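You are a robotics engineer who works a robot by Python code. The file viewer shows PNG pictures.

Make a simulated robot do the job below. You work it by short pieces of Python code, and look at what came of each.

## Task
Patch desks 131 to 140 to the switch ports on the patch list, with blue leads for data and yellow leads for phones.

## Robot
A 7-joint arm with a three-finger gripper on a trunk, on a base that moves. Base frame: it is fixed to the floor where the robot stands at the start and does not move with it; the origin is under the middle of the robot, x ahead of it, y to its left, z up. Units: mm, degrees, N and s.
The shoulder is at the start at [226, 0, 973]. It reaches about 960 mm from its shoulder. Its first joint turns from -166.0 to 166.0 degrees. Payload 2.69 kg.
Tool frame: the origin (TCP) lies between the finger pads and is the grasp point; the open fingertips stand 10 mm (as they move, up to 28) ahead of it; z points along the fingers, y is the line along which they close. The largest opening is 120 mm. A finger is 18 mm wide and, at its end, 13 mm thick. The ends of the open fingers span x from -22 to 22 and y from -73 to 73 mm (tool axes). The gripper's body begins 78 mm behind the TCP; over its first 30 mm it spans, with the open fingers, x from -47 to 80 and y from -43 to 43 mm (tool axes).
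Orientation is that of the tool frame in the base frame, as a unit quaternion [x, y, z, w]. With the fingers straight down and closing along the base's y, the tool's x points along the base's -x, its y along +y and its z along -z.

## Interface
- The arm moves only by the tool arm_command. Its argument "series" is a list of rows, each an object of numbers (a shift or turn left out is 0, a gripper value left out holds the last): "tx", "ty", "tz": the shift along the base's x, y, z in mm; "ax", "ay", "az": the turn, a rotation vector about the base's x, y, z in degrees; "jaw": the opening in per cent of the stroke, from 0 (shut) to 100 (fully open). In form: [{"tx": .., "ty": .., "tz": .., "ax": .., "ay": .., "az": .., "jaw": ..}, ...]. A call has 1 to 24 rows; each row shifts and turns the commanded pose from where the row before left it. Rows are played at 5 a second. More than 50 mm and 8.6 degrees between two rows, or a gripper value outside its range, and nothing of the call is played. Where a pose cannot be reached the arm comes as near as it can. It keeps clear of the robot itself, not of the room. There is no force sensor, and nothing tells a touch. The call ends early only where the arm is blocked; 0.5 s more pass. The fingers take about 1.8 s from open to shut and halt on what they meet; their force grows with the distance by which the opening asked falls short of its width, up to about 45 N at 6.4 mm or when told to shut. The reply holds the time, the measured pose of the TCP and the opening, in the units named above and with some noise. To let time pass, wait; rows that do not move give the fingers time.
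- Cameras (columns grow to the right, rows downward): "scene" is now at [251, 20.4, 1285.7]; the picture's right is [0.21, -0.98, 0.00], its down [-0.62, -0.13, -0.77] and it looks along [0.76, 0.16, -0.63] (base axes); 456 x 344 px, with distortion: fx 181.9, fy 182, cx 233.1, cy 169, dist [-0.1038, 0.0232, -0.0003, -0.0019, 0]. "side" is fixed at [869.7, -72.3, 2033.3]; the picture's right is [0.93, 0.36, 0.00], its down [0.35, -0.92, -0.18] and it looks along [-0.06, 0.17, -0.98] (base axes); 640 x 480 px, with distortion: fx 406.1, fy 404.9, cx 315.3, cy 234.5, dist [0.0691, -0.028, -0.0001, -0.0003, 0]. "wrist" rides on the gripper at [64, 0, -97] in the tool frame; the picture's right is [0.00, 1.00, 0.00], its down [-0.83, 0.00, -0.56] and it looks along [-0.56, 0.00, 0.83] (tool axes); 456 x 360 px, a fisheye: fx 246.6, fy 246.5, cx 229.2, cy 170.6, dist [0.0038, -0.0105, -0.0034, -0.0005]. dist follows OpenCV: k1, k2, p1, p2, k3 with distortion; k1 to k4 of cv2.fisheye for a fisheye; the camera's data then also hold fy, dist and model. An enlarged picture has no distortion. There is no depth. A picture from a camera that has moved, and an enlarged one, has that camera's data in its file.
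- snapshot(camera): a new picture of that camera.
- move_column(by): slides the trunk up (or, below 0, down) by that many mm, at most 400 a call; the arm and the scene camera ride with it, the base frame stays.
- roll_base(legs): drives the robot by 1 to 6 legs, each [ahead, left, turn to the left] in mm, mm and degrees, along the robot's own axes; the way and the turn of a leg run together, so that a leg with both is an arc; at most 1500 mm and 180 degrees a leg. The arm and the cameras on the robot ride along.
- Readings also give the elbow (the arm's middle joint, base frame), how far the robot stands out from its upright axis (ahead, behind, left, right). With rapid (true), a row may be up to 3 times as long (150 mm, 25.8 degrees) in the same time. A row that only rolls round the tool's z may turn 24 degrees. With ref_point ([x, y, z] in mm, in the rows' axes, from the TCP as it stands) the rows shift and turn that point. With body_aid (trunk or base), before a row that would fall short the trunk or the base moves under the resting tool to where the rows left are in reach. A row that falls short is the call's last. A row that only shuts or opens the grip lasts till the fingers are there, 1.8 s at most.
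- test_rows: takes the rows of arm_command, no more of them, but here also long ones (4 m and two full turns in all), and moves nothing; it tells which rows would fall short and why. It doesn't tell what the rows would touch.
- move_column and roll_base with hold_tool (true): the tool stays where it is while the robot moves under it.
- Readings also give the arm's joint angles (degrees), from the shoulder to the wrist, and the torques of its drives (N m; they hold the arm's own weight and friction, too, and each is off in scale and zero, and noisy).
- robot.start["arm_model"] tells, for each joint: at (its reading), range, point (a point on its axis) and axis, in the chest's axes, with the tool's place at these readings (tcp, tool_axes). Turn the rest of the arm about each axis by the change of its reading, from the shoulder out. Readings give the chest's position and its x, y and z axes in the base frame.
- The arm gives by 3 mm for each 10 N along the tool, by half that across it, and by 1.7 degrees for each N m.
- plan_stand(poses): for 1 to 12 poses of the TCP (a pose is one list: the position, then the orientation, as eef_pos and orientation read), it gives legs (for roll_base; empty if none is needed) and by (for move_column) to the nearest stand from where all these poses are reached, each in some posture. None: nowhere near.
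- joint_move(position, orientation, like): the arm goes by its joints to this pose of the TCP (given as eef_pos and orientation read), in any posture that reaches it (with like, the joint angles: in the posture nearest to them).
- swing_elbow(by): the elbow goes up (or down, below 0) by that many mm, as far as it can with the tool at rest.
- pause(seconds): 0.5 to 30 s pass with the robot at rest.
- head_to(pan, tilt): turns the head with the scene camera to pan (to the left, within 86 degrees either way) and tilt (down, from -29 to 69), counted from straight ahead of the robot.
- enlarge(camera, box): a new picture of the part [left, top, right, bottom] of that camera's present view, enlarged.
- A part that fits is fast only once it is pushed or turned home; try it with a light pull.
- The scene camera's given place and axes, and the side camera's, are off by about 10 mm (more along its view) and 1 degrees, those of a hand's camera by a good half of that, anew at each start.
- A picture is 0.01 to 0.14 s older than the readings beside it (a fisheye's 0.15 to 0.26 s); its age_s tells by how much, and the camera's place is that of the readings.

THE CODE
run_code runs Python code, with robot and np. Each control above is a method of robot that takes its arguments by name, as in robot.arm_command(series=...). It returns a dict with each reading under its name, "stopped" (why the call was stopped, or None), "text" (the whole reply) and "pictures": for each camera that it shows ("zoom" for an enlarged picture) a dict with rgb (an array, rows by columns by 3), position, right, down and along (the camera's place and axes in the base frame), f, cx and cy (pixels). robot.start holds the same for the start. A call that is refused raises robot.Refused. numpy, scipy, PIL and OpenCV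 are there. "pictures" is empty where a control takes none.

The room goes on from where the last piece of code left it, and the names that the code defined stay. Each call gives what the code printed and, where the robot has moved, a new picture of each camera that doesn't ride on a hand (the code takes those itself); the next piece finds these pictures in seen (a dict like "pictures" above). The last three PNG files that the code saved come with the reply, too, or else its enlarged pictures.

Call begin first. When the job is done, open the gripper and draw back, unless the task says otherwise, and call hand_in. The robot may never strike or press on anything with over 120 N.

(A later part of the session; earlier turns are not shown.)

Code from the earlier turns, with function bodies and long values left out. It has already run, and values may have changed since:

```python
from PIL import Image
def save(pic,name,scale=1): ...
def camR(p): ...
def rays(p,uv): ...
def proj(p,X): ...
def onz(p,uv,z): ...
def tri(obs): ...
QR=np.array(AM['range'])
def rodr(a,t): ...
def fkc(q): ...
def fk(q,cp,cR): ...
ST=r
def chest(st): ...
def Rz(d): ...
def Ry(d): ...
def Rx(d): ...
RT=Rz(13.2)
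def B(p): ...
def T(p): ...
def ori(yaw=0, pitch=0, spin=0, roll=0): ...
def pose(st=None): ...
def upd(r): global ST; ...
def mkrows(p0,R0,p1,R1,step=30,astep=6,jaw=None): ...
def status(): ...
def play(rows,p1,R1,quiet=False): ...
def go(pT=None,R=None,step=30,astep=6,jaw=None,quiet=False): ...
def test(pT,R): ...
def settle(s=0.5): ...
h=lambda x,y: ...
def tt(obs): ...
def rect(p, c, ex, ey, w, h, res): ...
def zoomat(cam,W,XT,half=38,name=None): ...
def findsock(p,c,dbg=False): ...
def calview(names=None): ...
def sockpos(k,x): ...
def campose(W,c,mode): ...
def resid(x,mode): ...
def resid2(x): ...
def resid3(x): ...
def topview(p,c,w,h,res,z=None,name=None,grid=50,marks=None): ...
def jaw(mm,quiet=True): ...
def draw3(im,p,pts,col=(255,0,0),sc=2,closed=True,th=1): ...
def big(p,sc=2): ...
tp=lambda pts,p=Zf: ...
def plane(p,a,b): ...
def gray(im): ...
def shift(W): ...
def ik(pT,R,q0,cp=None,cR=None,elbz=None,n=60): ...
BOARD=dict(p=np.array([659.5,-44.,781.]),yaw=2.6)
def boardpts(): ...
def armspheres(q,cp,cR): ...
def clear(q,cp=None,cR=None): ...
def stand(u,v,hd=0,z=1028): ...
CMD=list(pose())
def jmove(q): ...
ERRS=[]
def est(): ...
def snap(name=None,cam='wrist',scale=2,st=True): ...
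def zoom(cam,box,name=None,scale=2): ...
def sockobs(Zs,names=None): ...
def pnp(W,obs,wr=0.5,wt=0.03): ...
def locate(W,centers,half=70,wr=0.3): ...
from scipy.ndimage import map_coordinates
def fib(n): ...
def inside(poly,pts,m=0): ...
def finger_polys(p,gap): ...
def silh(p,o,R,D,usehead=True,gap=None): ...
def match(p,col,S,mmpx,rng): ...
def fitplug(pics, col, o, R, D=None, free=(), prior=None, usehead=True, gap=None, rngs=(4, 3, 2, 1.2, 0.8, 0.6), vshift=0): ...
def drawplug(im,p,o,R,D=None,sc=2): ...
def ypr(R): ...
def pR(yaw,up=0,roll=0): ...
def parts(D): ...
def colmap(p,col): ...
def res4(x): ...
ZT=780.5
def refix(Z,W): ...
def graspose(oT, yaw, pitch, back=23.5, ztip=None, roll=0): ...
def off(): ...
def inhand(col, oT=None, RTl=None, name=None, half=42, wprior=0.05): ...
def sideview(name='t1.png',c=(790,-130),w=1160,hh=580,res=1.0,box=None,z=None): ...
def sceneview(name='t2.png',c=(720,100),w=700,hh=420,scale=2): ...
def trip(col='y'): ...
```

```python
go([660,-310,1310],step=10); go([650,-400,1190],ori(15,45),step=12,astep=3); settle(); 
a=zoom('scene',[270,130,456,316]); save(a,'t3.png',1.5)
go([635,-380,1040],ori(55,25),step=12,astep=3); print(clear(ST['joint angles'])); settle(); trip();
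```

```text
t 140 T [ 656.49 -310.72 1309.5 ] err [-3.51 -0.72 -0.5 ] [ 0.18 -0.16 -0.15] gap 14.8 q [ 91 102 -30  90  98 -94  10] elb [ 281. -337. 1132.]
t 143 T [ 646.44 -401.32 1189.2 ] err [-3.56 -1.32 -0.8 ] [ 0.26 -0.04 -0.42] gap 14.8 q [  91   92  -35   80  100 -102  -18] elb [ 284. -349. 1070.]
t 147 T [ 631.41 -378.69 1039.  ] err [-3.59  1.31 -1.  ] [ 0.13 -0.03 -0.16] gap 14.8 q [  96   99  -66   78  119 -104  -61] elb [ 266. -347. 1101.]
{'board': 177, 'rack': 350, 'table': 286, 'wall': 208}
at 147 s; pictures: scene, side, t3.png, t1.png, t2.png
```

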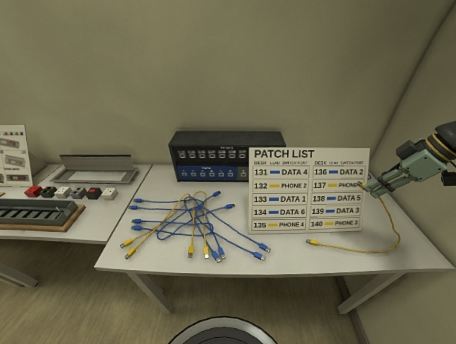

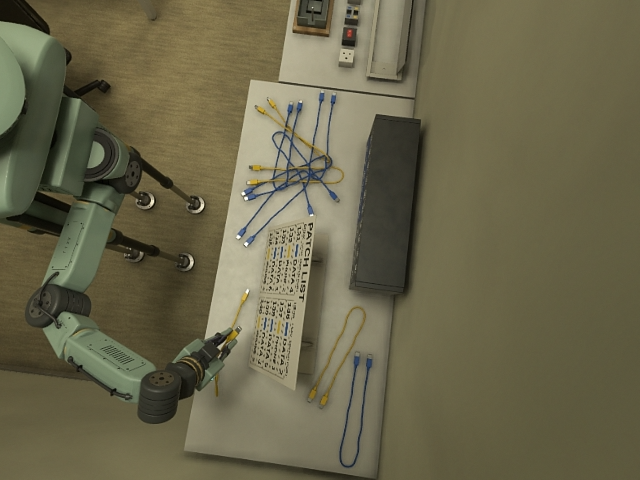

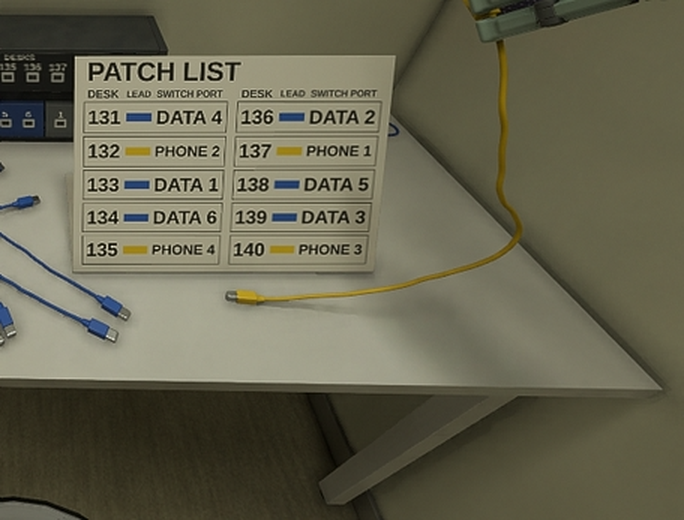

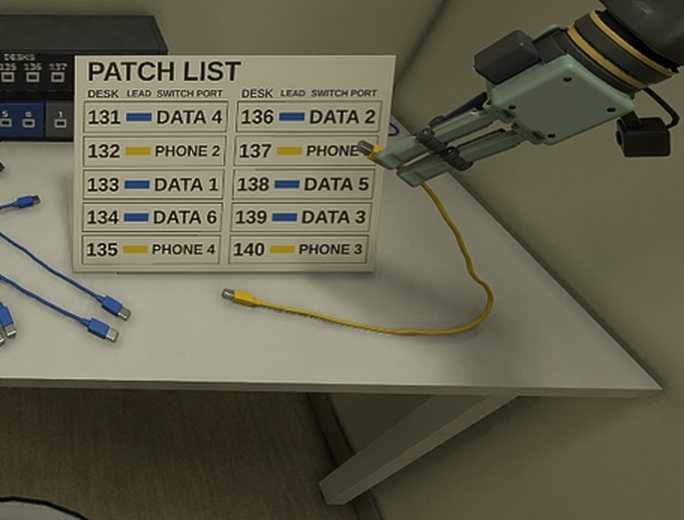

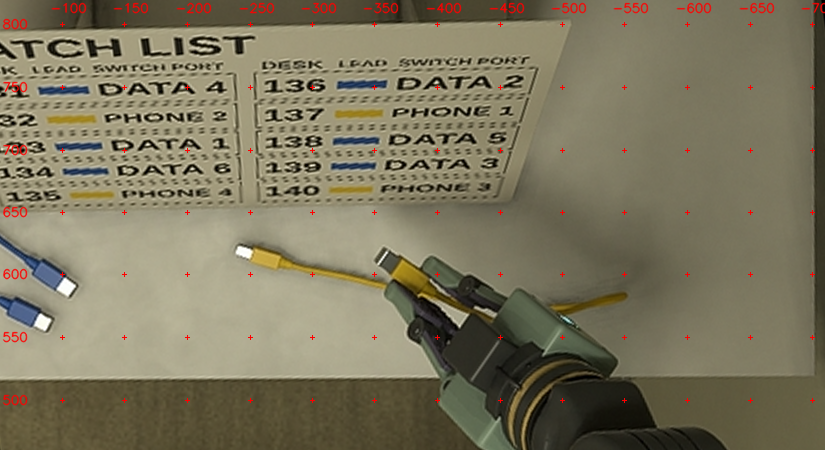

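```python
go([632,-345,920],ori(88,13),step=12,astep=3); go([630,-325,850],step=10); print(clear(ST['joint angles']))
W=snap('w.png')
go([629,-325,814.5],step=8); jaw(22); go([625,-325,860],step=10); go([570,-200,950]); sideview('t2.png',(640,-380),660,360,0.8);
```

```text
t 150 T [ 628.18 -343.83  920.  ] err [-3.82  1.17  0.  ] [ 0.19 -0.16 -0.03] gap 14.8 q [  95   96  -78   91  110 -102  -88] elb [ 277. -349. 1071.]
t 152 T [ 626.3  -324.28  849.7 ] err [-3.7   0.72 -0.3 ] [ 0.13 -0.06 -0.09] gap 14.8 q [ 96  90 -82  98 105 -96 -85] elb [ 268. -354. 1030.]
{'board': 69, 'rack': 286, 'table': 101, 'wall': 273}
t 154 T [ 625.18 -325.97  818.1 ] err [-3.82 -0.97  3.6 ] [ 0.68 -0.19 -0.27] gap 14.8 q [ 97  88 -85  98 102 -94 -86] elb [ 262. -354. 1015.]
t 156 T [ 620.55 -324.68  859.  ] err [-4.45  0.32 -1.  ] [ 0.08  0.22 -0.31] gap 22.2 q [ 97  90 -82  98 104 -97 -84] elb [ 261. -352. 1038.]
t 158 T [ 565.79 -199.06  949.3 ] err [-4.21  0.94 -0.7 ] [-0.26  0.1  -0.33] gap 22.2 q [102  96 -70 120 118 -98 -64] elb [ 226. -348. 1083.]
at 158 s; pictures: scene, side, w.png, t2.png
```

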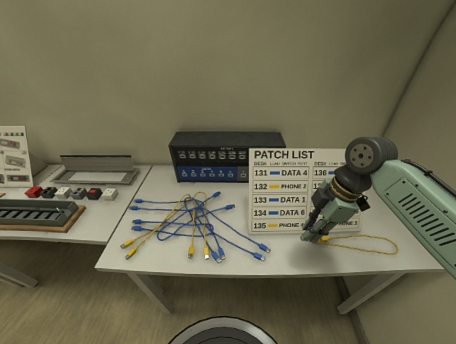

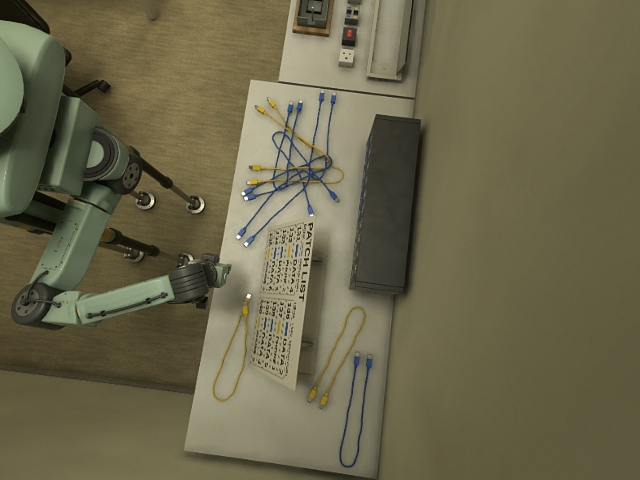

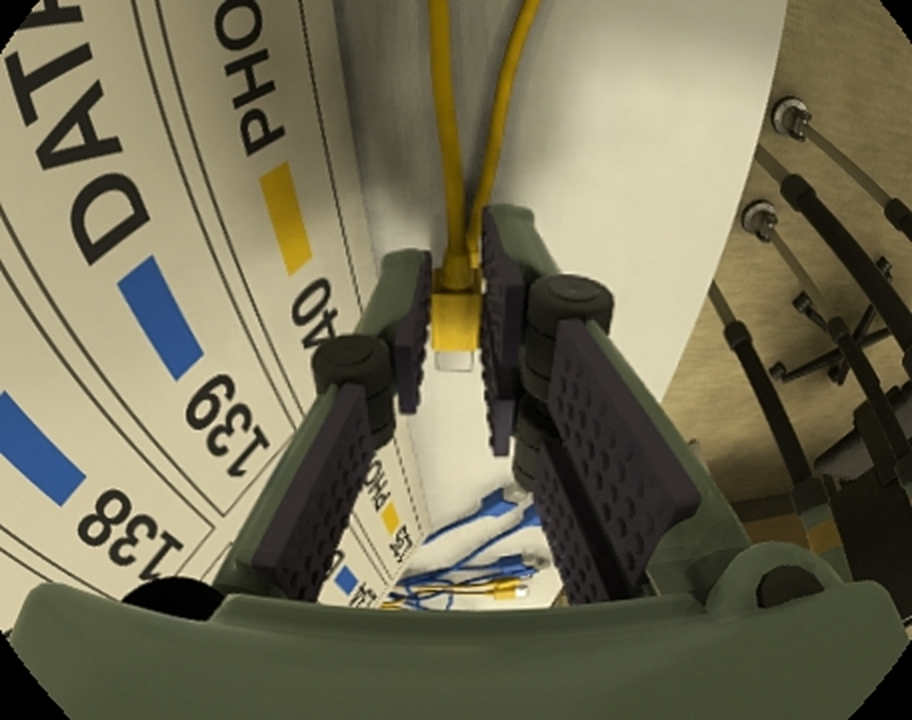

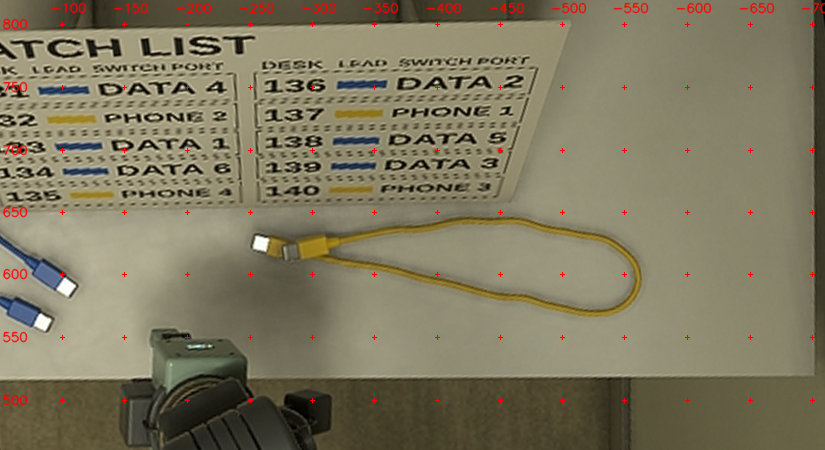

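```python
print(ST['robot x, y, heading'],ST['chest position'],ST['chest axes'])
def boardgrip(p0,yaw,s,a,depth=22,flip=1):
    Rb=Rz(yaw); ew=Rb@[0,-1,0]; eu=Rb@[0.5,0,0.866]; n=np.cross(ew,eu)*flip
    z=np.cos(np.radians(a))*ew-np.sin(np.radians(a))*eu; y=n; x=np.cross(y,z)
    tip=np.array(p0)+eu*s+ew*depth
    return tip-z*28, RT@np.c_[x,y,z]
qn=np.array([25,105,-85,95,95,-95,60.])
for v0 in (0,150,300):
  for a in (30,45,60):
    for flip in (1,-1):
        out=[]
        for dv in (0,-215):
            BOARD['p']=np.array([658,-44.+dv,781]); g,Rg=boardgrip(BOARD['p'],2.6,160,a,flip=flip)
            best=None
            for ez in (1100,1150,1200):
                q0=qn.copy(); q0[6]=140 if flip==1 else -40
                q,e,m=ik(g,Rg,q0,*stand(45,v0),elbz=ez)
                if e<1 and (best is None or m>best[1]): best=(q.round().astype(int),round(m),clear(q,*stand(45,v0)))
            out.append(best)
        print(v0,a,flip,[(b[0].tolist(),b[1],b[2]['board'],b[2]['rack']) if b else None for b in out])
BOARD['p']=np.array([658,-44.,781])
```

```text
[42.2, 14.7, 13.5] [164.5, 47.1, 1033.0] [[0.9728, 0.2318, -0.0001], [-0.2318, 0.9728, 0.0], [0.0001, 0.0, 1.0]]
0 30 1 [([18, 122, -125, 92, 102, -119, 304], -132, 27, 91), ([53, 103, -100, 98, 60, -130, 281], -109, 27, 91)]
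0 30 -1 [([18, 122, -125, 92, 102, -119, 124], -4, 27, 91), ([45, 121, -121, 98, 82, -111, 108], 3, 27, 91)]
0 45 1 [([25, 121, -119, 87, 109, -117, 301], -129, -1, 86), ([54, 102, -94, 89, 70, -129, 279], -107, -1, 86)]
0 45 -1 [([25, 121, -119, 87, 109, -117, 121], -2, 9, 86), ([48, 121, -117, 89, 92, -109, 102], 3, 9, 86)]
0 60 1 [([30, 121, -114, 83, 117, -114, -61], 1, -13, 84), ([49, 121, -117, 79, 104, -108, -84], 3, -13, 84)]
0 60 -1 [([35, 102, -90, 83, 98, -133, -234], -62, -13, 84), ([53, 111, -102, 79, 92, -118, -262], -90, -13, 84)]
150 30 1 [([46, 103, -100, 98, 67, -135, 288], -116, 27, 91), ([64, 103, -102, 90, 49, -116, 265], -93, 27, 91)]
150 30 -1 [([39, 121, -121, 98, 87, -115, 114], 0, 27, 91), ([61, 112, -113, 90, 61, -108, 91], 7, 27, 91)]
150 45 1 [([48, 102, -94, 91, 76, -133, 288], -116, -1, 86), ([62, 102, -97, 78, 60, -116, 260], -88, -1, 86)]
150 45 -1 [([42, 121, -116, 91, 97, -113, 109], 2, 9, 86), ([60, 112, -110, 78, 74, -108, 85], 7, 9, 86)]
150 60 1 [([45, 121, -114, 83, 107, -111, -76], 3, -13, 84), ([56, 112, -112, 63, 87, -108, -103], 7, -13, 84)]
150 60 -1 [([48, 111, -101, 83, 96, -121, -254], -82, -13, 84), ([56, 112, -112, 63, 87, -108, -283], -111, -13, 84)]
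300 30 1 [([60, 103, -101, 95, 53, -123, 272], -100, 27, 91), ([67, 103, -109, 71, 47, -96, 253], -81, 27, 91)]
300 30 -1 [([52, 122, -123, 95, 76, -104, 101], 2, 27, 91), ([67, 103, -108, 71, 47, -96, 73], 19, 27, 91)]
300 45 1 [([59, 102, -96, 84, 64, -123, 268], -96, -1, 86), ([60, 103, -107, 53, 60, -97, 243], -71, -1, 86)]
300 45 -1 [([53, 121, -121, 84, 88, -103, 93], 3, 9, 86), ([60, 103, -107, 53, 60, -97, 63], 18, 9, 86)]
300 60 1 [([51, 122, -125, 72, 103, -102, -95], 2, -13, 84), None]
300 60 -1 [([56, 111, -106, 72, 87, -113, -274], -102, -13, 84), None]
at 158 s; pictures: none, as the robot has not moved
```

```python
def topgrip(p0,yaw,w,a,depth=25,flip=1):
    Rb=Rz(yaw); ew=Rb@[0,-1,0]; eu=Rb@[0.5,0,0.866]; n=np.cross(ew,eu)*flip
    z=np.cos(np.radians(a))*ew-np.sin(np.radians(a))*eu; y=n; x=np.cross(y,z)
    tip=np.array(p0)+eu*(295-depth)+ew*w
    return tip-z*28, RT@np.c_[x,y,z]
for u0,v0 in ((45,0),(120,0),(120,150),(120,-100)):
  for a in (45,60,90,120,135):
    for flip in (1,-1):
        out=[]
        for dv in (0,-215):
            BOARD['p']=np.array([658,-44.+dv,781]); g,Rg=topgrip(BOARD['p'],2.6,210,a,flip=flip)
            best=None
            for ez in (1120,1170,1220):
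                q0=qn.copy(); q0[6]=-40 if flip==1 else 100
                q,e,m=ik(g,Rg,q0,*stand(u0,v0,z=1033),elbz=ez); q[6]=(q[6]+180)%360-180; m=np.min(np.minimum(q-QR[:,0],QR[:,1]-q))
                if e<1 and (best is None or m>best[1]): best=(q.round().astype(int),round(m),clear(q,*stand(u0,v0,z=1033)))
            out.append(best)
        if all(out): print(u0,v0,a,flip,[(b[0].tolist(),b[1],b[2]['board'],b[2]['wall']) if b else None for b in out])
BOARD['p']=np.array([658,-44.,781])
```

```text
45 0 45 1 [([35, 124, -121, 68, 94, -115, -91], 0, 7, 142), ([44, 115, -120, 47, 78, -103, -116], 9, 7, 142)]
45 0 45 -1 [([35, 124, -121, 68, 94, -115, 89], 0, -5, 142), ([44, 115, -120, 47, 78, -103, 64], 9, -5, 142)]
120 0 45 1 [([51, 123, -103, 89, 91, -122, -81], -7, 7, 142), ([64, 113, -99, 73, 67, -113, -108], 2, 7, 142)]
120 0 45 -1 [([51, 123, -103, 89, 91, -122, 99], -7, -5, 142), ([64, 113, -99, 72, 67, -113, 72], 2, -5, 142)]
120 0 60 1 [([51, 123, -103, 78, 102, -121, -84], -6, 24, 119), ([57, 114, -103, 53, 79, -114, -116], 1, 24, 119)]
120 0 60 -1 [([51, 123, -103, 78, 102, -121, 96], -6, 24, 119), ([57, 114, -103, 53, 79, -114, 64], 1, 24, 119)]
120 150 45 1 [([60, 123, -109, 80, 83, -110, -98], 1, 7, 142), ([58, 105, -96, 40, 51, -99, -132], 16, 7, 142)]
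120 150 45 -1 [([60, 123, -109, 80, 83, -110, 82], 1, -5, 142), ([58, 105, -96, 40, 51, -99, 48], 16, -5, 142)]
120 -100 45 1 [([41, 122, -102, 89, 99, -127, -69], -12, 7, 142), ([59, 123, -107, 83, 84, -113, -94], 1, 7, 142)]
120 -100 45 -1 [([41, 122, -102, 89, 99, -127, 111], -12, -5, 142), ([59, 123, -107, 83, 84, -113, 86], 1, -5, 142)]
120 -100 60 1 [([43, 122, -101, 81, 109, -125, -71], -10, 24, 119), ([55, 123, -111, 69, 97, -113, -100], 1, 24, 119)]
120 -100 60 -1 [([43, 122, -101, 81, 109, -125, 109], -10, 24, 119), ([55, 123, -111, 69, 97, -113, 79], 1, 24, 119)]
120 -100 90 1 [([48, 123, -106, 67, 133, -120, -76], -5, 39, 95), ([38, 117, -144, 24, 133, -123, -123], -8, 39, 95)]
120 -100 90 -1 [([48, 123, -106, 67, 133, -120, 104], -5, 39, 95), ([38, 117, -145, 24, 133, -123, 57], -8, 39, 95)]
at 158 s; pictures: none, as the robot has not moved
```

```python
for u0,v0 in ((45,100),(45,200),(100,200),(100,300)):
  for a in (-10,5,20):
    for flip in (1,-1):
        out=[]
        for dv in (50,0,-215):
            BOARD['p']=np.array([658,-44.+min(dv,0),781]); g,Rg=boardgrip(BOARD['p'],2.6,185,a,flip=flip,depth=22-max(dv,0))
            best=None
            for ez in (1120,1170,1220):
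                q0=qn.copy(); q0[6]=-40 if flip==1 else 100
                q,e,m=ik(g,Rg,q0,*stand(u0,v0,z=1033),elbz=ez); q[6]=(q[6]+180)%360-180; m=np.min(np.minimum(q-QR[:,0],QR[:,1]-q))
                if e<1 and (best is None or m>best[1]): best=(q.round().astype(int),round(m),clear(q,*stand(u0,v0,z=1033)))
            out.append(best)
        if all(out) and flip==-1: print(u0,v0,a,flip,[(b[0].tolist(),b[1],b[2]['board'],b[2]['table']) if b else None for b in out])
BOARD['p']=np.array([658,-44.,781])
```

```text
45 100 -10 -1 [([16, 116, -138, 107, 72, -132, 125], -17, 90, 55), ([4, 126, -161, 109, 82, -112, 129], -14, 40, 55), ([50, 116, -138, 108, 38, -116, 112], -1, 40, 55)]
45 100 5 -1 [([11, 126, -143, 102, 90, -118, 124], -3, 91, 84), ([18, 126, -141, 105, 83, -116, 122], -2, 41, 84), ([54, 116, -125, 104, 48, -114, 104], 1, 41, 84)]
45 100 20 -1 [([19, 125, -131, 97, 95, -118, 120], -3, 85, 117), ([26, 125, -130, 99, 89, -116, 117], -1, 35, 117), ([56, 115, -117, 97, 59, -112, 98], 3, 35, 117)]
45 200 -10 -1 [([13, 126, -158, 111, 75, -112, 129], -11, 90, 55), ([37, 116, -136, 111, 51, -126, 117], -11, 40, 55), ([65, 107, -127, 101, 18, -109, 98], 6, 40, 55)]
45 200 5 -1 [([26, 125, -139, 107, 77, -115, 121], -1, 91, 84), ([32, 125, -139, 107, 72, -112, 118], -1, 41, 84), ([60, 116, -129, 97, 42, -101, 100], 8, 41, 84)]
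45 200 20 -1 [([33, 125, -128, 101, 84, -114, 115], -1, 85, 117), ([39, 125, -128, 101, 79, -111, 111], -1, 35, 117), ([61, 115, -121, 89, 55, -100, 92], 9, 35, 117)]
100 200 -10 -1 [([22, 126, -149, 122, 73, -121, 135], -6, 90, 55), ([29, 126, -149, 122, 65, -119, 132], -4, 40, 55), ([66, 116, -136, 111, 25, -108, 109], 7, 40, 55)]
100 200 5 -1 [([34, 125, -131, 118, 77, -121, 127], -6, 91, 84), ([41, 125, -131, 118, 70, -119, 123], -4, 41, 84), ([70, 115, -123, 108, 37, -106, 101], 9, 41, 84)]
100 200 20 -1 [([42, 124, -120, 113, 84, -120, 121], -5, 85, 117), ([48, 124, -120, 112, 78, -117, 117], -2, 35, 117), ([71, 115, -115, 101, 51, -105, 93], 9, 35, 117)]
100 300 -10 -1 [([36, 126, -149, 121, 57, -116, 129], -2, 90, 55), ([41, 126, -150, 119, 51, -112, 127], -3, 40, 55), ([78, 107, -128, 99, 10, -97, 98], 17, 40, 55)]
100 300 5 -1 [([48, 125, -131, 118, 63, -115, 119], -1, 91, 84), ([53, 125, -132, 116, 58, -111, 116], -1, 41, 84), ([78, 107, -117, 96, 24, -97, 88], 17, 41, 84)]
100 300 20 -1 [([54, 124, -120, 112, 72, -113, 112], 0, 85, 117), ([58, 124, -122, 110, 68, -108, 108], 0, 35, 117), ([77, 106, -109, 89, 38, -98, 80], 17, 35, 117)]
at 158 s; pictures: none, as the robot has not moved
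```

```python
go([620,-120,1150],ori(30,35)); go([830,0,1380],ori(0,85)); print(clear(ST['joint angles']))
qa=np.array(ST['joint angles']); qm=qa*[-1,1,-1,1,-1,1,-1]
pT=T(CMD[0]); Rr=CMD[1].copy()
qmid,e,m=ik(pT,Rr,[0,90,0,qa[3],0,-70,0]); print(qmid,e,m,clear(qmid))
qe,e,m=ik(pT,Rr,qm); print(qe,e,m,clear(qe))
for a,b in ((qa,qmid),(qmid,qe)):
    for t in (0.25,0.5,0.75): print(clear(a*(1-t)+b*t),T(fk(a*(1-t)+b*t,*chest(ST))[0]))
```

```text
t 160 T [ 617.13 -119.89 1149.  ] err [-2.87  0.11 -1.  ] [ 0.06 -0.17  0.01] gap 22.2 q [106 110 -48 118 131 -79  -1] elb [ 203. -317. 1176.]
t 163 T [ 828.15    1.63 1381.7 ] err [-1.85  1.63  1.7 ] [ 0.23 -0.13 -0.21] gap 22.2 q [ 59 111 -44 106  56 -75  54] elb [ 461. -261. 1187.]
{'board': 274, 'rack': 363, 'table': 295, 'wall': 283}
[   0.88   85.66    0.7   105.77    0.69 -106.46   -0.56] 0.031701457438106116 8.543765773801951 {'board': 86, 'rack': 225, 'table': 188, 'wall': 280}
[-57.16 112.55  45.28 105.78 -55.17 -75.3  -55.69] 0.0005153644053356614 11.448085795443731 {'board': 272, 'rack': 361, 'table': 295, 'wall': 280}
{'board': 234, 'rack': 358, 'table': 274, 'wall': 313} [ 796.62   31.71 1446.48]
{'board': 167, 'rack': 294, 'table': 249, 'wall': 327} [ 781.35   24.29 1474.43]
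{'board': 114, 'rack': 247, 'table': 223, 'wall': 314} [ 795.12    3.66 1452.83]
{'board': 150, 'rack': 246, 'table': 224, 'wall': 314} [ 795.75   -4.49 1453.09]
{'board': 236, 'rack': 291, 'table': 251, 'wall': 326} [ 782.31  -25.5  1474.36]
{'board': 321, 'rack': 355, 'table': 275, 'wall': 311} [ 798.26  -32.84 1445.83]
at 163 s; pictures: scene, side
```

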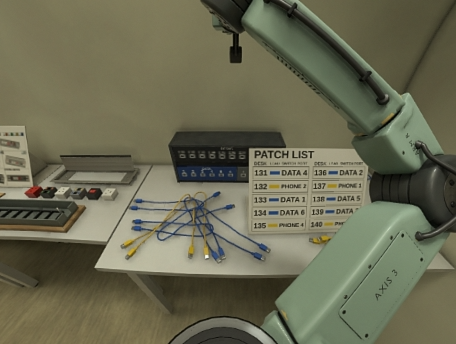

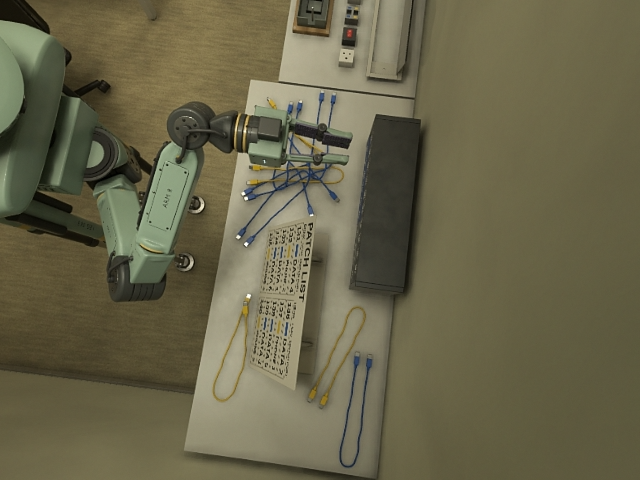

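```python
jmove(qmid) and jmove(qe)
def base_to(u,v,hd=0):
    x,y,h0=ST['robot x, y, heading']; tgt=B([u,v,0])[:2]; d=Rz(-h0)[:2,:2]@(tgt-np.array([x,y]))
    r=upd(robot.roll_base(legs=[[float(d[0]),float(d[1]),float(13.2+hd-h0)]])); 
    if r['stopped']: print('!!',r['stopped'])
    ps=[]
    settle(); CMD[0],CMD[1]=pose(); ERRS.clear(); print('base',T([*ST['robot x, y, heading'][:2],0])[:2],ST['robot x, y, heading'][2]-13.2); status()
base_to(45,100)
for dv in (50,0,-215):
    BOARD['p']=np.array([658,-44.+min(dv,0),781]); g,Rg=boardgrip(BOARD['p'],2.6,160,35,flip=-1,depth=22-max(dv,0))
    for ez in (1120,1170):
        q,e,m=ik(g,Rg,[-25,105,85,95,-95,-95,0],elbz=ez); print(dv,g,q.round(),e,m,clear(q))
BOARD['p']=np.array([658,-44.,781]); print(Rg.T@RT@[0,0,1])
```

```text
t 168 T [ 830.27   -0.3  1380.4 ] err [ 0.27 -0.3   0.4 ] [-0.08 -0.01 -0.18] gap 22.2 q [-57 113  45 106 -55 -75 -56] elb [ 463.  269. 1198.]
t 168 T [ 830.27   -0.3  1380.4 ] err [ 0.43 -0.2   0.83] [-0.08  0.07 -0.19] gap 22.2 q [-57 113  45 106 -56 -75 -56] elb [ 463.  269. 1198.]
base [ 44.31 103.52] 0.20000000000000107
t 170 T [ 830.36   92.94 1378.8 ] err [0. 0. 0.] [0. 0. 0.] gap 22.2 q [-57 113  45 106 -55 -75 -56] elb [ 464.  362. 1194.]
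50 [743.63  10.88 933.47] [ -57.  105.  102.   94. -167.  -69.   57.] 0.00023573617713539346 -3.4496878007203975 {'board': 72, 'rack': 90, 'table': 130, 'wall': 227}
50 [743.63  10.88 933.47] [ -54.  115.  112.   94. -180.  -68.   68.] 0.00021825402188722047 -16.384083538403047 {'board': 72, 'rack': 90, 'table': 130, 'wall': 227}
0 [745.9  -39.07 933.47] [ -52.  105.  101.   96. -167.  -64.   55.] 0.00012378430248335528 -3.274020315545954 {'board': 22, 'rack': 88, 'table': 130, 'wall': 224}
0 [745.9  -39.07 933.47] [ -49.  115.  111.   96. -181.  -63.   65.] 0.0001855059760285424 -17.004312865140918 {'board': 22, 'rack': 88, 'table': 130, 'wall': 224}
-215 [ 745.9  -254.07  933.47] [ -27.  105.  103.   91. -166.  -46.   43.] 0.0001334351845121269 -2.4895307915739977 {'board': 22, 'rack': 88, 'table': 130, 'wall': 224}
-215 [ 745.9  -254.07  933.47] [ -24.  115.  114.   91. -186.  -46.   57.] 0.0011700653461562485 -21.9297462577548 {'board': 22, 'rack': 88, 'table': 130, 'wall': 224}
[-0.71 -0.5  -0.5 ]
at 171 s; pictures: scene, side
```

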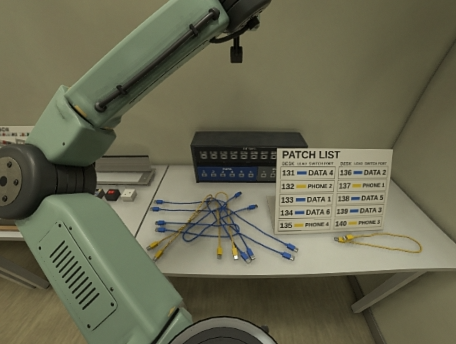

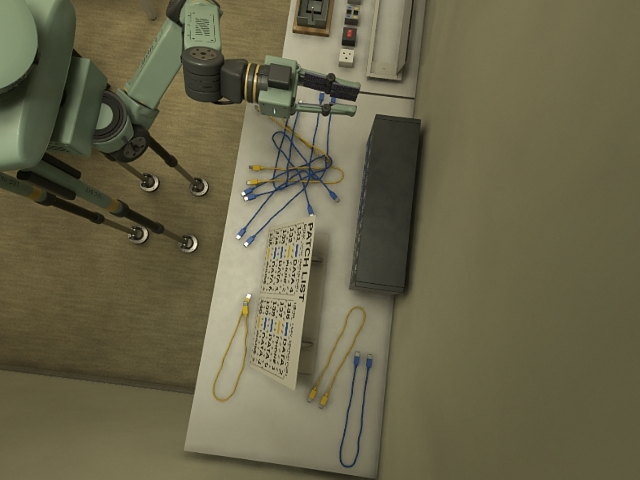

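```python
BOARD=dict(p=np.array([657.5,-43.,781]),yaw=1.3)
for a,ez in ((45,1080),(50,1100),(55,1100)):
  for dv in (50,0,-215):
    g,Rg=boardgrip(BOARD['p']+[0,min(dv,0),0],1.3,190,a,flip=-1,depth=22-max(dv,0))
    q,e,m=ik(g,Rg,[-25,105,85,95,-95,-95,0],elbz=ez); print(a,dv,g,q.round(),round(m))
go([760,130,1150],ori(-40,40),jaw=45)
g,Rg=boardgrip(BOARD['p'],1.3,190,45,flip=-1,depth=-45)
print(test(g,Rg))
```

```text
45 50 [761.29   7.17 962.69] [ -50.   97.   87.   85. -149.  -84.   42.] 15
45 0 [762.42 -42.82 962.69] [ -46.   97.   87.   86. -148.  -80.   38.] 16
45 -215 [ 762.42 -257.82  962.69] [ -20.   98.   88.   77. -143.  -68.   27.] 21
50 50 [762.15   5.38 964.12] [ -48.  101.   89.   83. -149.  -87.   42.] 15
50 0 [763.29 -44.6  964.12] [ -43.  101.   89.   83. -148.  -83.   39.] 16
50 -215 [ 763.29 -259.6   964.12] [ -17.  101.   91.   73. -146.  -72.   28.] 18
55 50 [762.94   3.46 965.4 ] [ -45.  101.   87.   81. -145.  -91.   40.] 19
55 0 [764.08 -46.52 965.4 ] [ -40.  101.   87.   81. -145.  -88.   37.] 19
55 -215 [ 764.08 -261.52  965.4 ] [ -13.  101.   90.   68. -142.  -78.   27.] 22
t 173 T [ 759.9   129.29 1150.  ] err [-0.1  -0.71  0.  ] [-0.32 -0.   -0.12] gap 54.5 q [ -63   94   45  105 -103  -92   -9] elb [ 458.  414. 1080.]
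every row is in reach
at 173 s; pictures: scene, side
```

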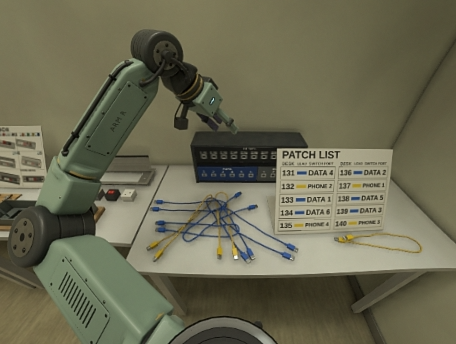

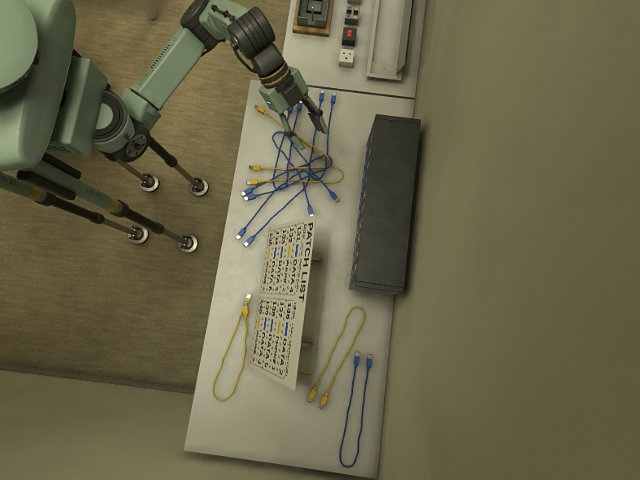

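```python
def elbow_to(z):
    d=z-ST['elbow'][2]
    if abs(d)>8: upd(robot.swing_elbow(by=float(d)))
elbow_to(1150)
go(g+[0,20,30],Rg); go(g); print(clear(ST['joint angles']))
W=snap(); im=big(W)
Rb=Rz(BOARD['yaw']); eu=Rb@[0.5,0,0.866]; ew=Rb@[0,-1,0]
draw3(im,W,B([BOARD['p']+eu*s for s in np.linspace(0,295,20)]),closed=False)
draw3(im,W,B([BOARD['p']+Rb@[s,0,2] for s in np.linspace(0,187,20)]),closed=False)
Image.fromarray(im).save('w.png')
```

```text
t 177 T [761.27  44.03 993.6 ] err [ 0.36 -0.13  0.91] [-0.15  0.16  0.06] gap 54.5 q [ -49   83   66   83 -132  -99   30] elb [ 535.  352. 1004.]
t 178 T [762.19  24.3  964.3 ] err [1.28 0.13 1.61] [-0.03  0.14  0.21] gap 54.5 q [ -48   80   68   84 -129  -97   30] elb [535. 347. 990.]
{'board': 77, 'rack': 84, 'table': 135, 'wall': 188}
at 179 s; pictures: scene, side, w.png
```

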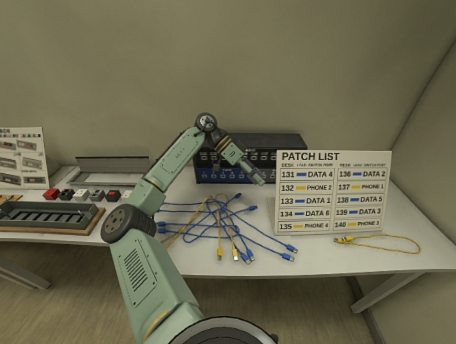

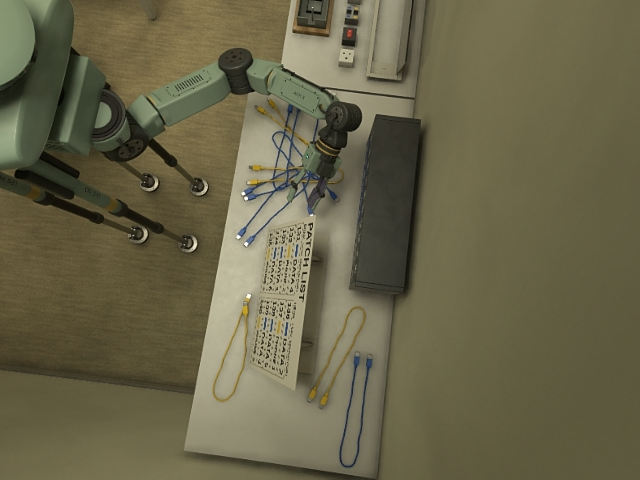

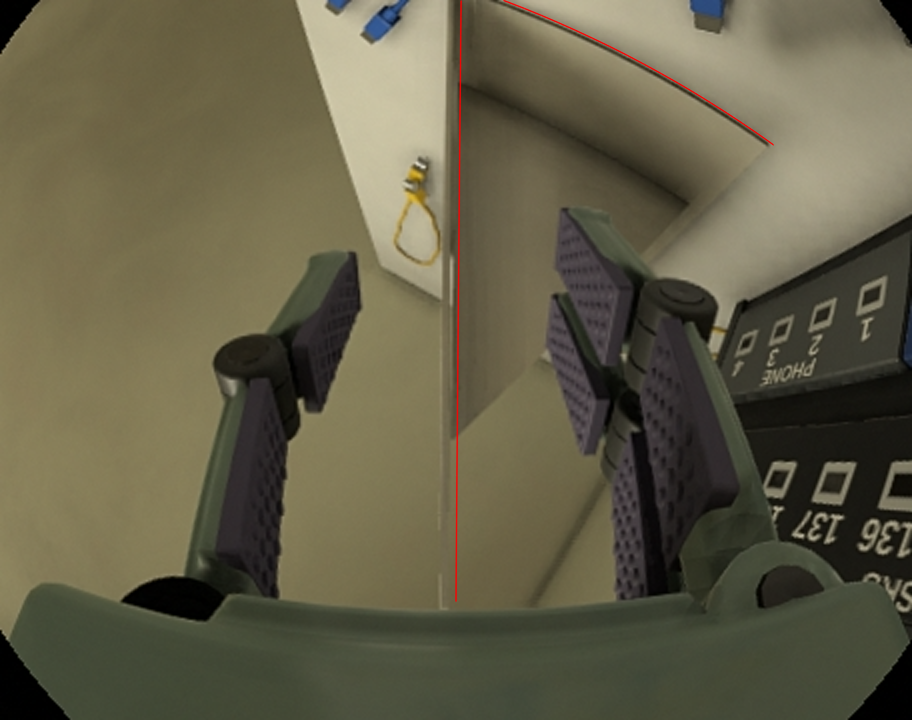

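```python
print(ST['chest position'],ST['trunk travel left (down, up)'])
g,Rg=boardgrip(BOARD['p'],1.3,190,45,flip=-1,depth=30); g=g+T(Rg[:,1])*(-3.7)-off()
go(g,Rg,step=12); print(jaw(0)); settle(); status(); print(ST['joint torques'])
GB=g.copy(); RGB=Rg.copy()
go(g+[-2,-20,0],step=4); settle(); status(); print(ST['joint torques']); W=snap('w.png')
```

```text
[143.0, 140.8, 1038.1] [-616.0, -3.0]
t 180 T [759.41 -51.47 962.4 ] err [ 0.18 -0.39  1.58] [-0.07  0.09  0.07] gap 54.5 q [ -41   79   68   87 -126  -91   24] elb [560. 312. 982.]
2.9
t 183 T [758.97 -51.16 965.8 ] err [-0.26 -0.08  4.98] [-0.18  0.05 -0.17] gap 2.9 q [ -41   79   67   87 -127  -91   24] elb [561. 311. 985.]
[0.23, 15.0, -7.26, 0.0, 0.27, 0.26, -0.11]
t 184 T [756.64 -70.75 963.8 ] err [-0.6   0.33  2.98] [-0.49  0.2   0.15] gap 2.9 q [ -40   79   67   88 -126  -90   23] elb [568. 303. 980.]
t 185 T [756.61 -70.85 963.8 ] err [-0.62  0.24  2.98] [-0.44  0.06  0.27] gap 2.9 q [ -40   79   67   88 -126  -90   23] elb [568. 303. 980.]
[2.18, 14.6, -7.01, 1.58, -0.29, 0.35, -0.01]
at 185 s; pictures: scene, side, w.png
```

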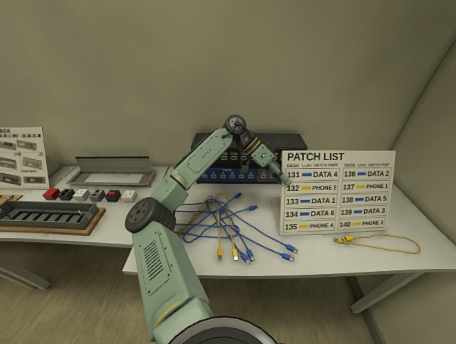

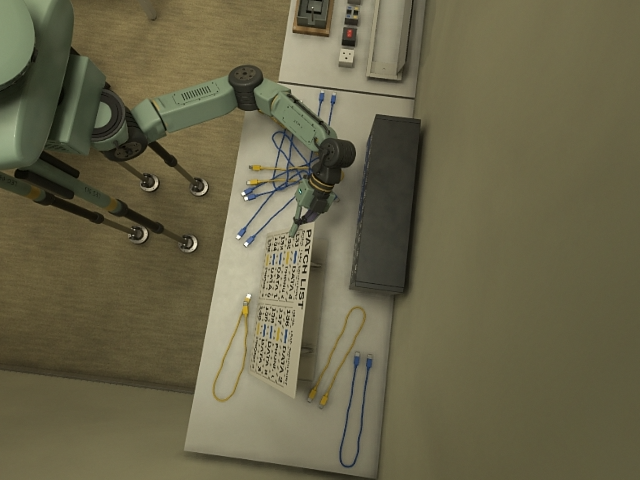

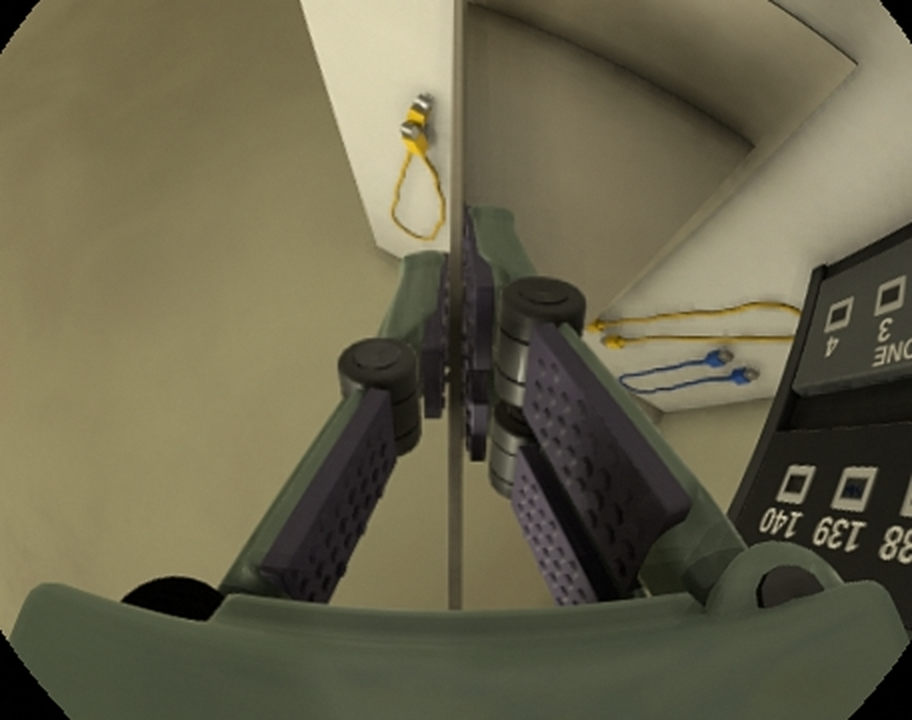

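```python
go(g+[-3,-110,3],step=8); sideview('t1.png',(780,-380),660,560,0.9)
go(g+[-3,-210,3],step=8); print(clear(ST['joint angles'])); sideview('t2.png',(780,-380),660,560,0.9);
```

```text
t 188 T [ 755.85 -159.51  965.1 ] err [-0.39  1.57  1.28] [-0.34  0.01  0.1 ] gap 2.9 q [ -30   80   68   86 -124  -84   18] elb [598. 255. 985.]
t 191 T [ 756.79 -260.6   964.7 ] err [0.55 0.48 0.88] [-0.34  0.15  0.03] gap 2.9 q [ -18   83   69   78 -122  -78   16] elb [ 624.  181. 1001.]
{'board': -33, 'rack': 88, 'table': 146, 'wall': 191}
at 191 s; pictures: scene, side, t1.png, t2.png
```

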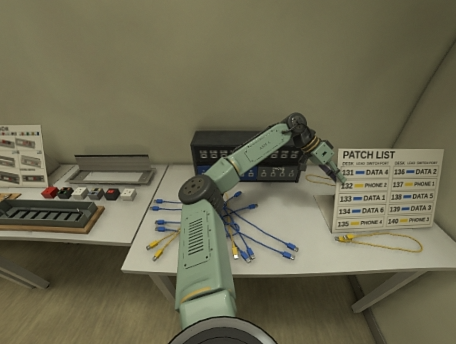

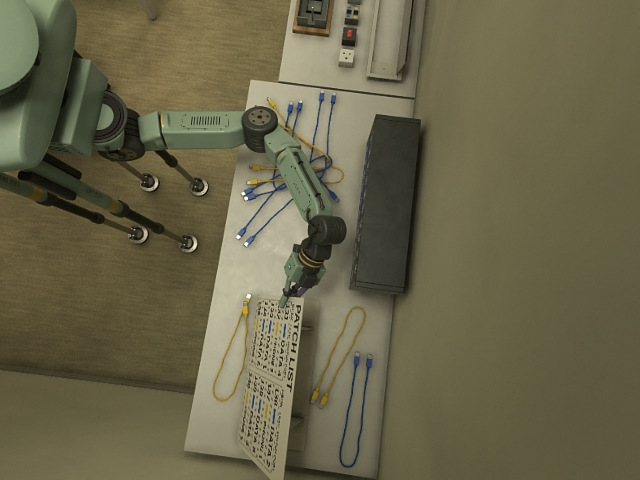

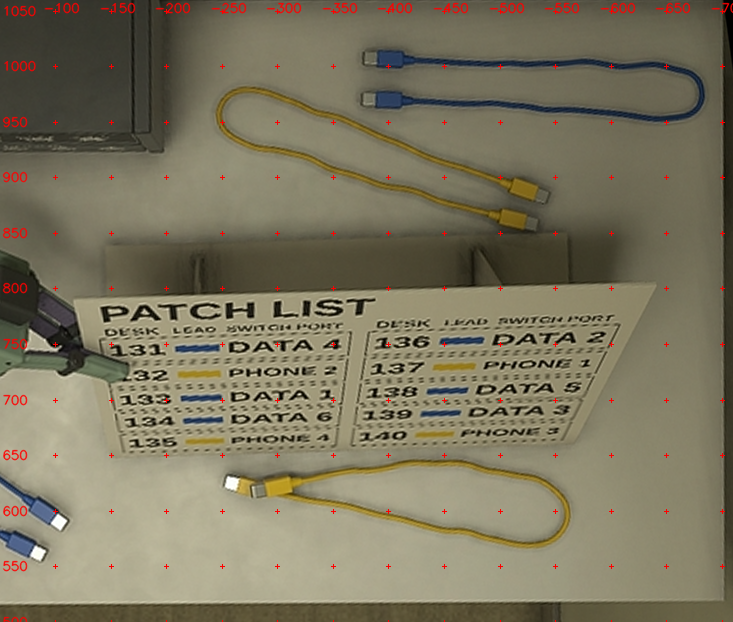

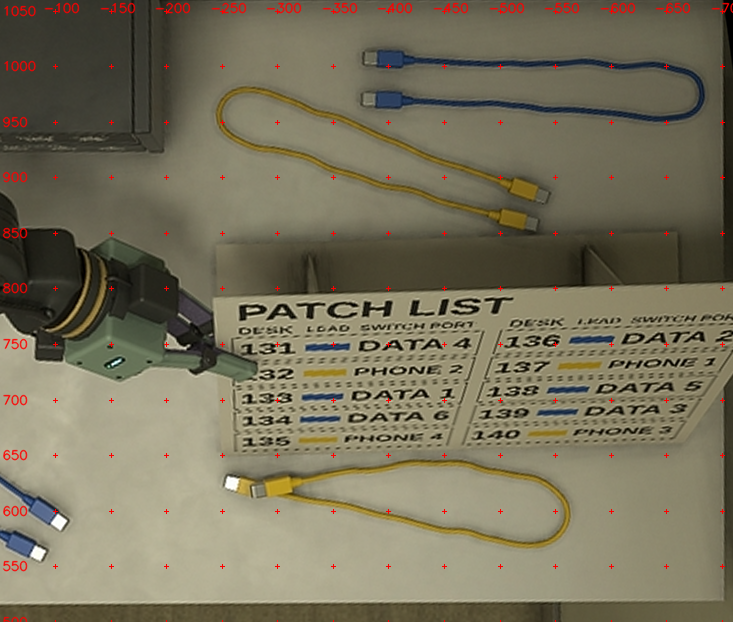

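```python
jaw(45); go(g+[-3,-140,3],step=15); BOARD=dict(p=np.array([651.,-254.,781]),yaw=1.6)
go([740,50,1020],ori(-30,15),jaw=25); elbow_to(1170)
def wrench(tau0):
    p,R,P,A=fk(ST['joint angles'],*chest(ST)); J=np.vstack([np.cross(A,p-P).T/1000,A.T])
    d=np.array(ST['joint torques'])-tau0; Jf=J[:3]
    w=1/np.array([.4,.4,.4,.3,.15,.15,.1]); return T(np.linalg.lstsq(Jf.T*w[:,None],d*w,rcond=None)[0])
def plugprior(z,wz=0.25): return lambda o,R:np.array([(o[2]-z)*wz])
def initfit(Z,col,c,yaw,z=None,gap=None,span=10,rolls=(0,)):
    # coarse search on a top view, then edge fit. c: rough body centre (u,v)
    z=ZT+6.1 if z is None else z; cm=colmap(Z,col); m=np.clip(cm/np.percentile(cm[cm>0.06],70),0,1) if (cm>0.06).any() else cm
    gx,gy=np.meshgrid(np.arange(-24,17,2.),np.arange(-12,12.1,2.)); 
    ins=((np.abs(gx)<=11)&(np.abs(gy)<=6))|((gx<-11)&(np.abs(gy)<=2)); wgt=np.where(ins,1.,np.where((gx>13)|(np.abs(gy)>9)|((gx<-17)&(np.abs(gy)>6)),-0.6,0)).ravel()
    best=(-1e9,)
    for y in np.arange(yaw-24,yaw+25,6.):
        L=np.c_[gx.ravel(),gy.ravel(),np.zeros(gx.size)]@Rz(y).T
        du,dv=np.meshgrid(np.arange(-span,span+.1,1.5),np.arange(-span,span+.1,1.5)); C=np.c_[c[0]+du.ravel(),c[1]+dv.ravel(),np.full(du.size,z+1)]
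        uv=proj(Z,B((C[:,None]+L[None]).reshape(-1,3))); sc=map_coordinates(m,[uv[:,1],uv[:,0]],order=1).reshape(len(C),-1)@wgt
        if sc.max()>best[0]: best=(sc.max(),C[sc.argmax()],y)
    o=B(best[1]+Rz(best[2])@[11.8,0,-1]); res=[]
    for r in rolls:
        res.append(fitplug([Z],col,o,pR(best[2],0,r),gap=gap,prior=plugprior(z,0.1)))
    res.sort(key=lambda a:a[3][1]*(150/max(a[3][0],1))**0.5); return res[0][0],res[0][1],res[0][3]
def look(col,c,yaw,pitch=13,hgt=35,name='t1.png',half=55,rolls=(0,),z=None,span=10,jw=32):
    g,Rg=graspose(np.r_[c[:2],ZT+6]+Rz(yaw)@[11.8,0,0],yaw,pitch)
    ok=go(g+[0,0,hgt],Rg,jaw=jw/1.2); W=snap(); Z=zoomat('wrist',W,[c[0],c[1],ZT+6],half)
    o,R,q=initfit(Z,col,c,yaw,z,ST['finger_gap'],span,rolls); print('plug',T(o),ypr(R),q)
    Image.fromarray(drawplug(big(Z,1.5),Z,o,R,sc=1.5)).save(name); return o,R
go([740,330,930],ori(45,8)); W=snap('w.png'); topview(W,[740,330],300,260,0.45,name='t2.png');
```

```text
t 194 T [ 755.56 -191.39  963.8 ] err [-0.67 -0.31 -0.02] [0.05 0.07 0.23] gap 44.9 q [ -26   81   68   84 -122  -82   17] elb [608. 231. 990.]
t 197 T [ 741.33   49.22 1020.4 ] err [ 1.33 -0.78  0.4 ] [-0.17 -0.04  0.31] gap 30.0 q [ -57  109   69  110 -108  -89  -30] elb [ 482.  365. 1158.]
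t 201 T [740.03 329.21 931.4 ] err [ 0.03 -0.79  1.4 ] [-0.22 -0.07  0.11] gap 30.0 q [ -78  107   84  102 -100  -90  -71] elb [ 380.  433. 1137.]
at 201 s; pictures: scene, side, w.png, t2.png
```

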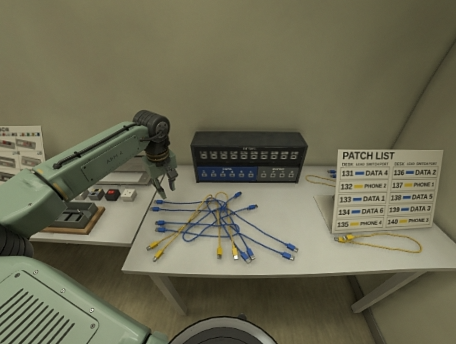

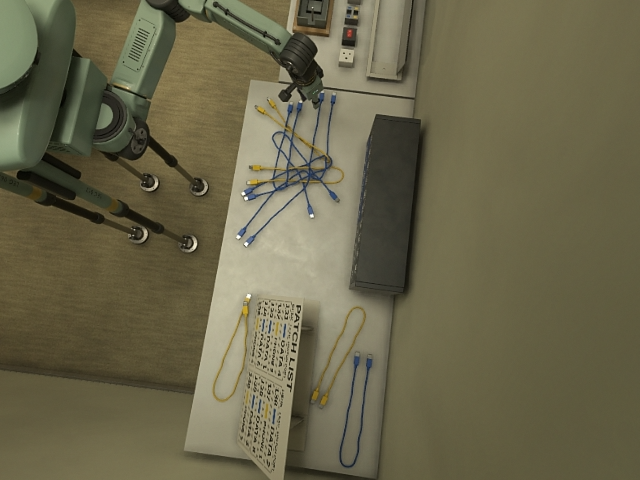

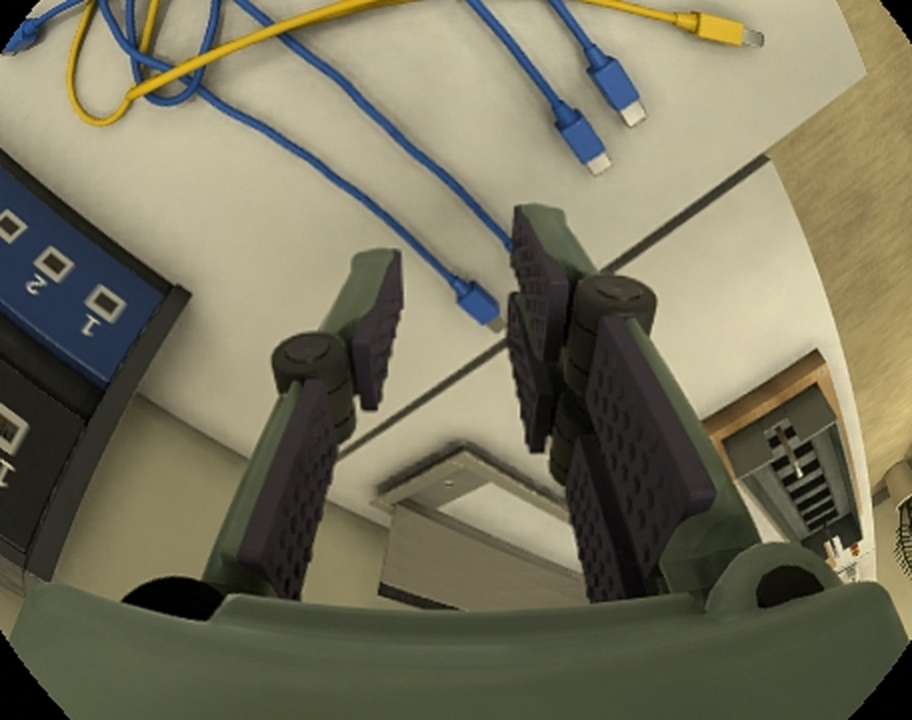

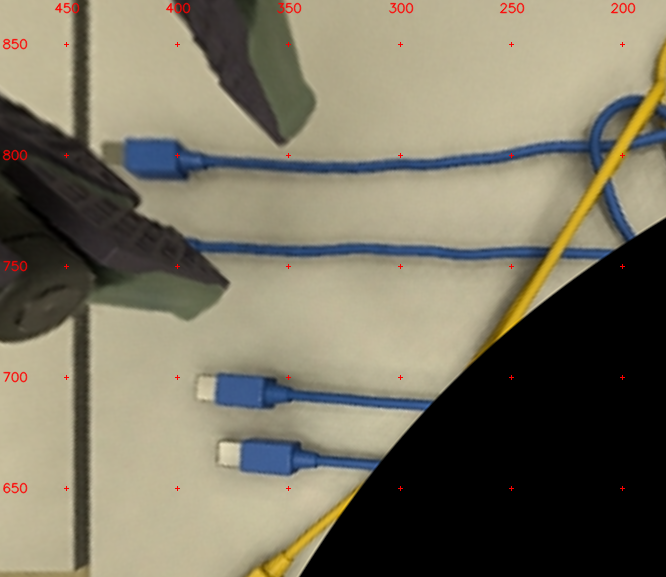

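```python
o,R=look('b',(798,408),85); print(clear(ST['joint angles']))
```

```text
t 203 T [798.31 389.39 849.5 ] err [ 1.86 -0.85  1.47] [-0.04  0.14 -0.03] gap 31.9 q [ -67  104   98   86  -91  -87 -104] elb [ 442.  413. 1110.]
plug [800.15 422.99 785.01] [88.33 -2.27 -0.55] (137, 0.067)
{'board': 524, 'rack': 109, 'table': 101, 'wall': 235}
at 203 s; pictures: scene, side, t1.png
```

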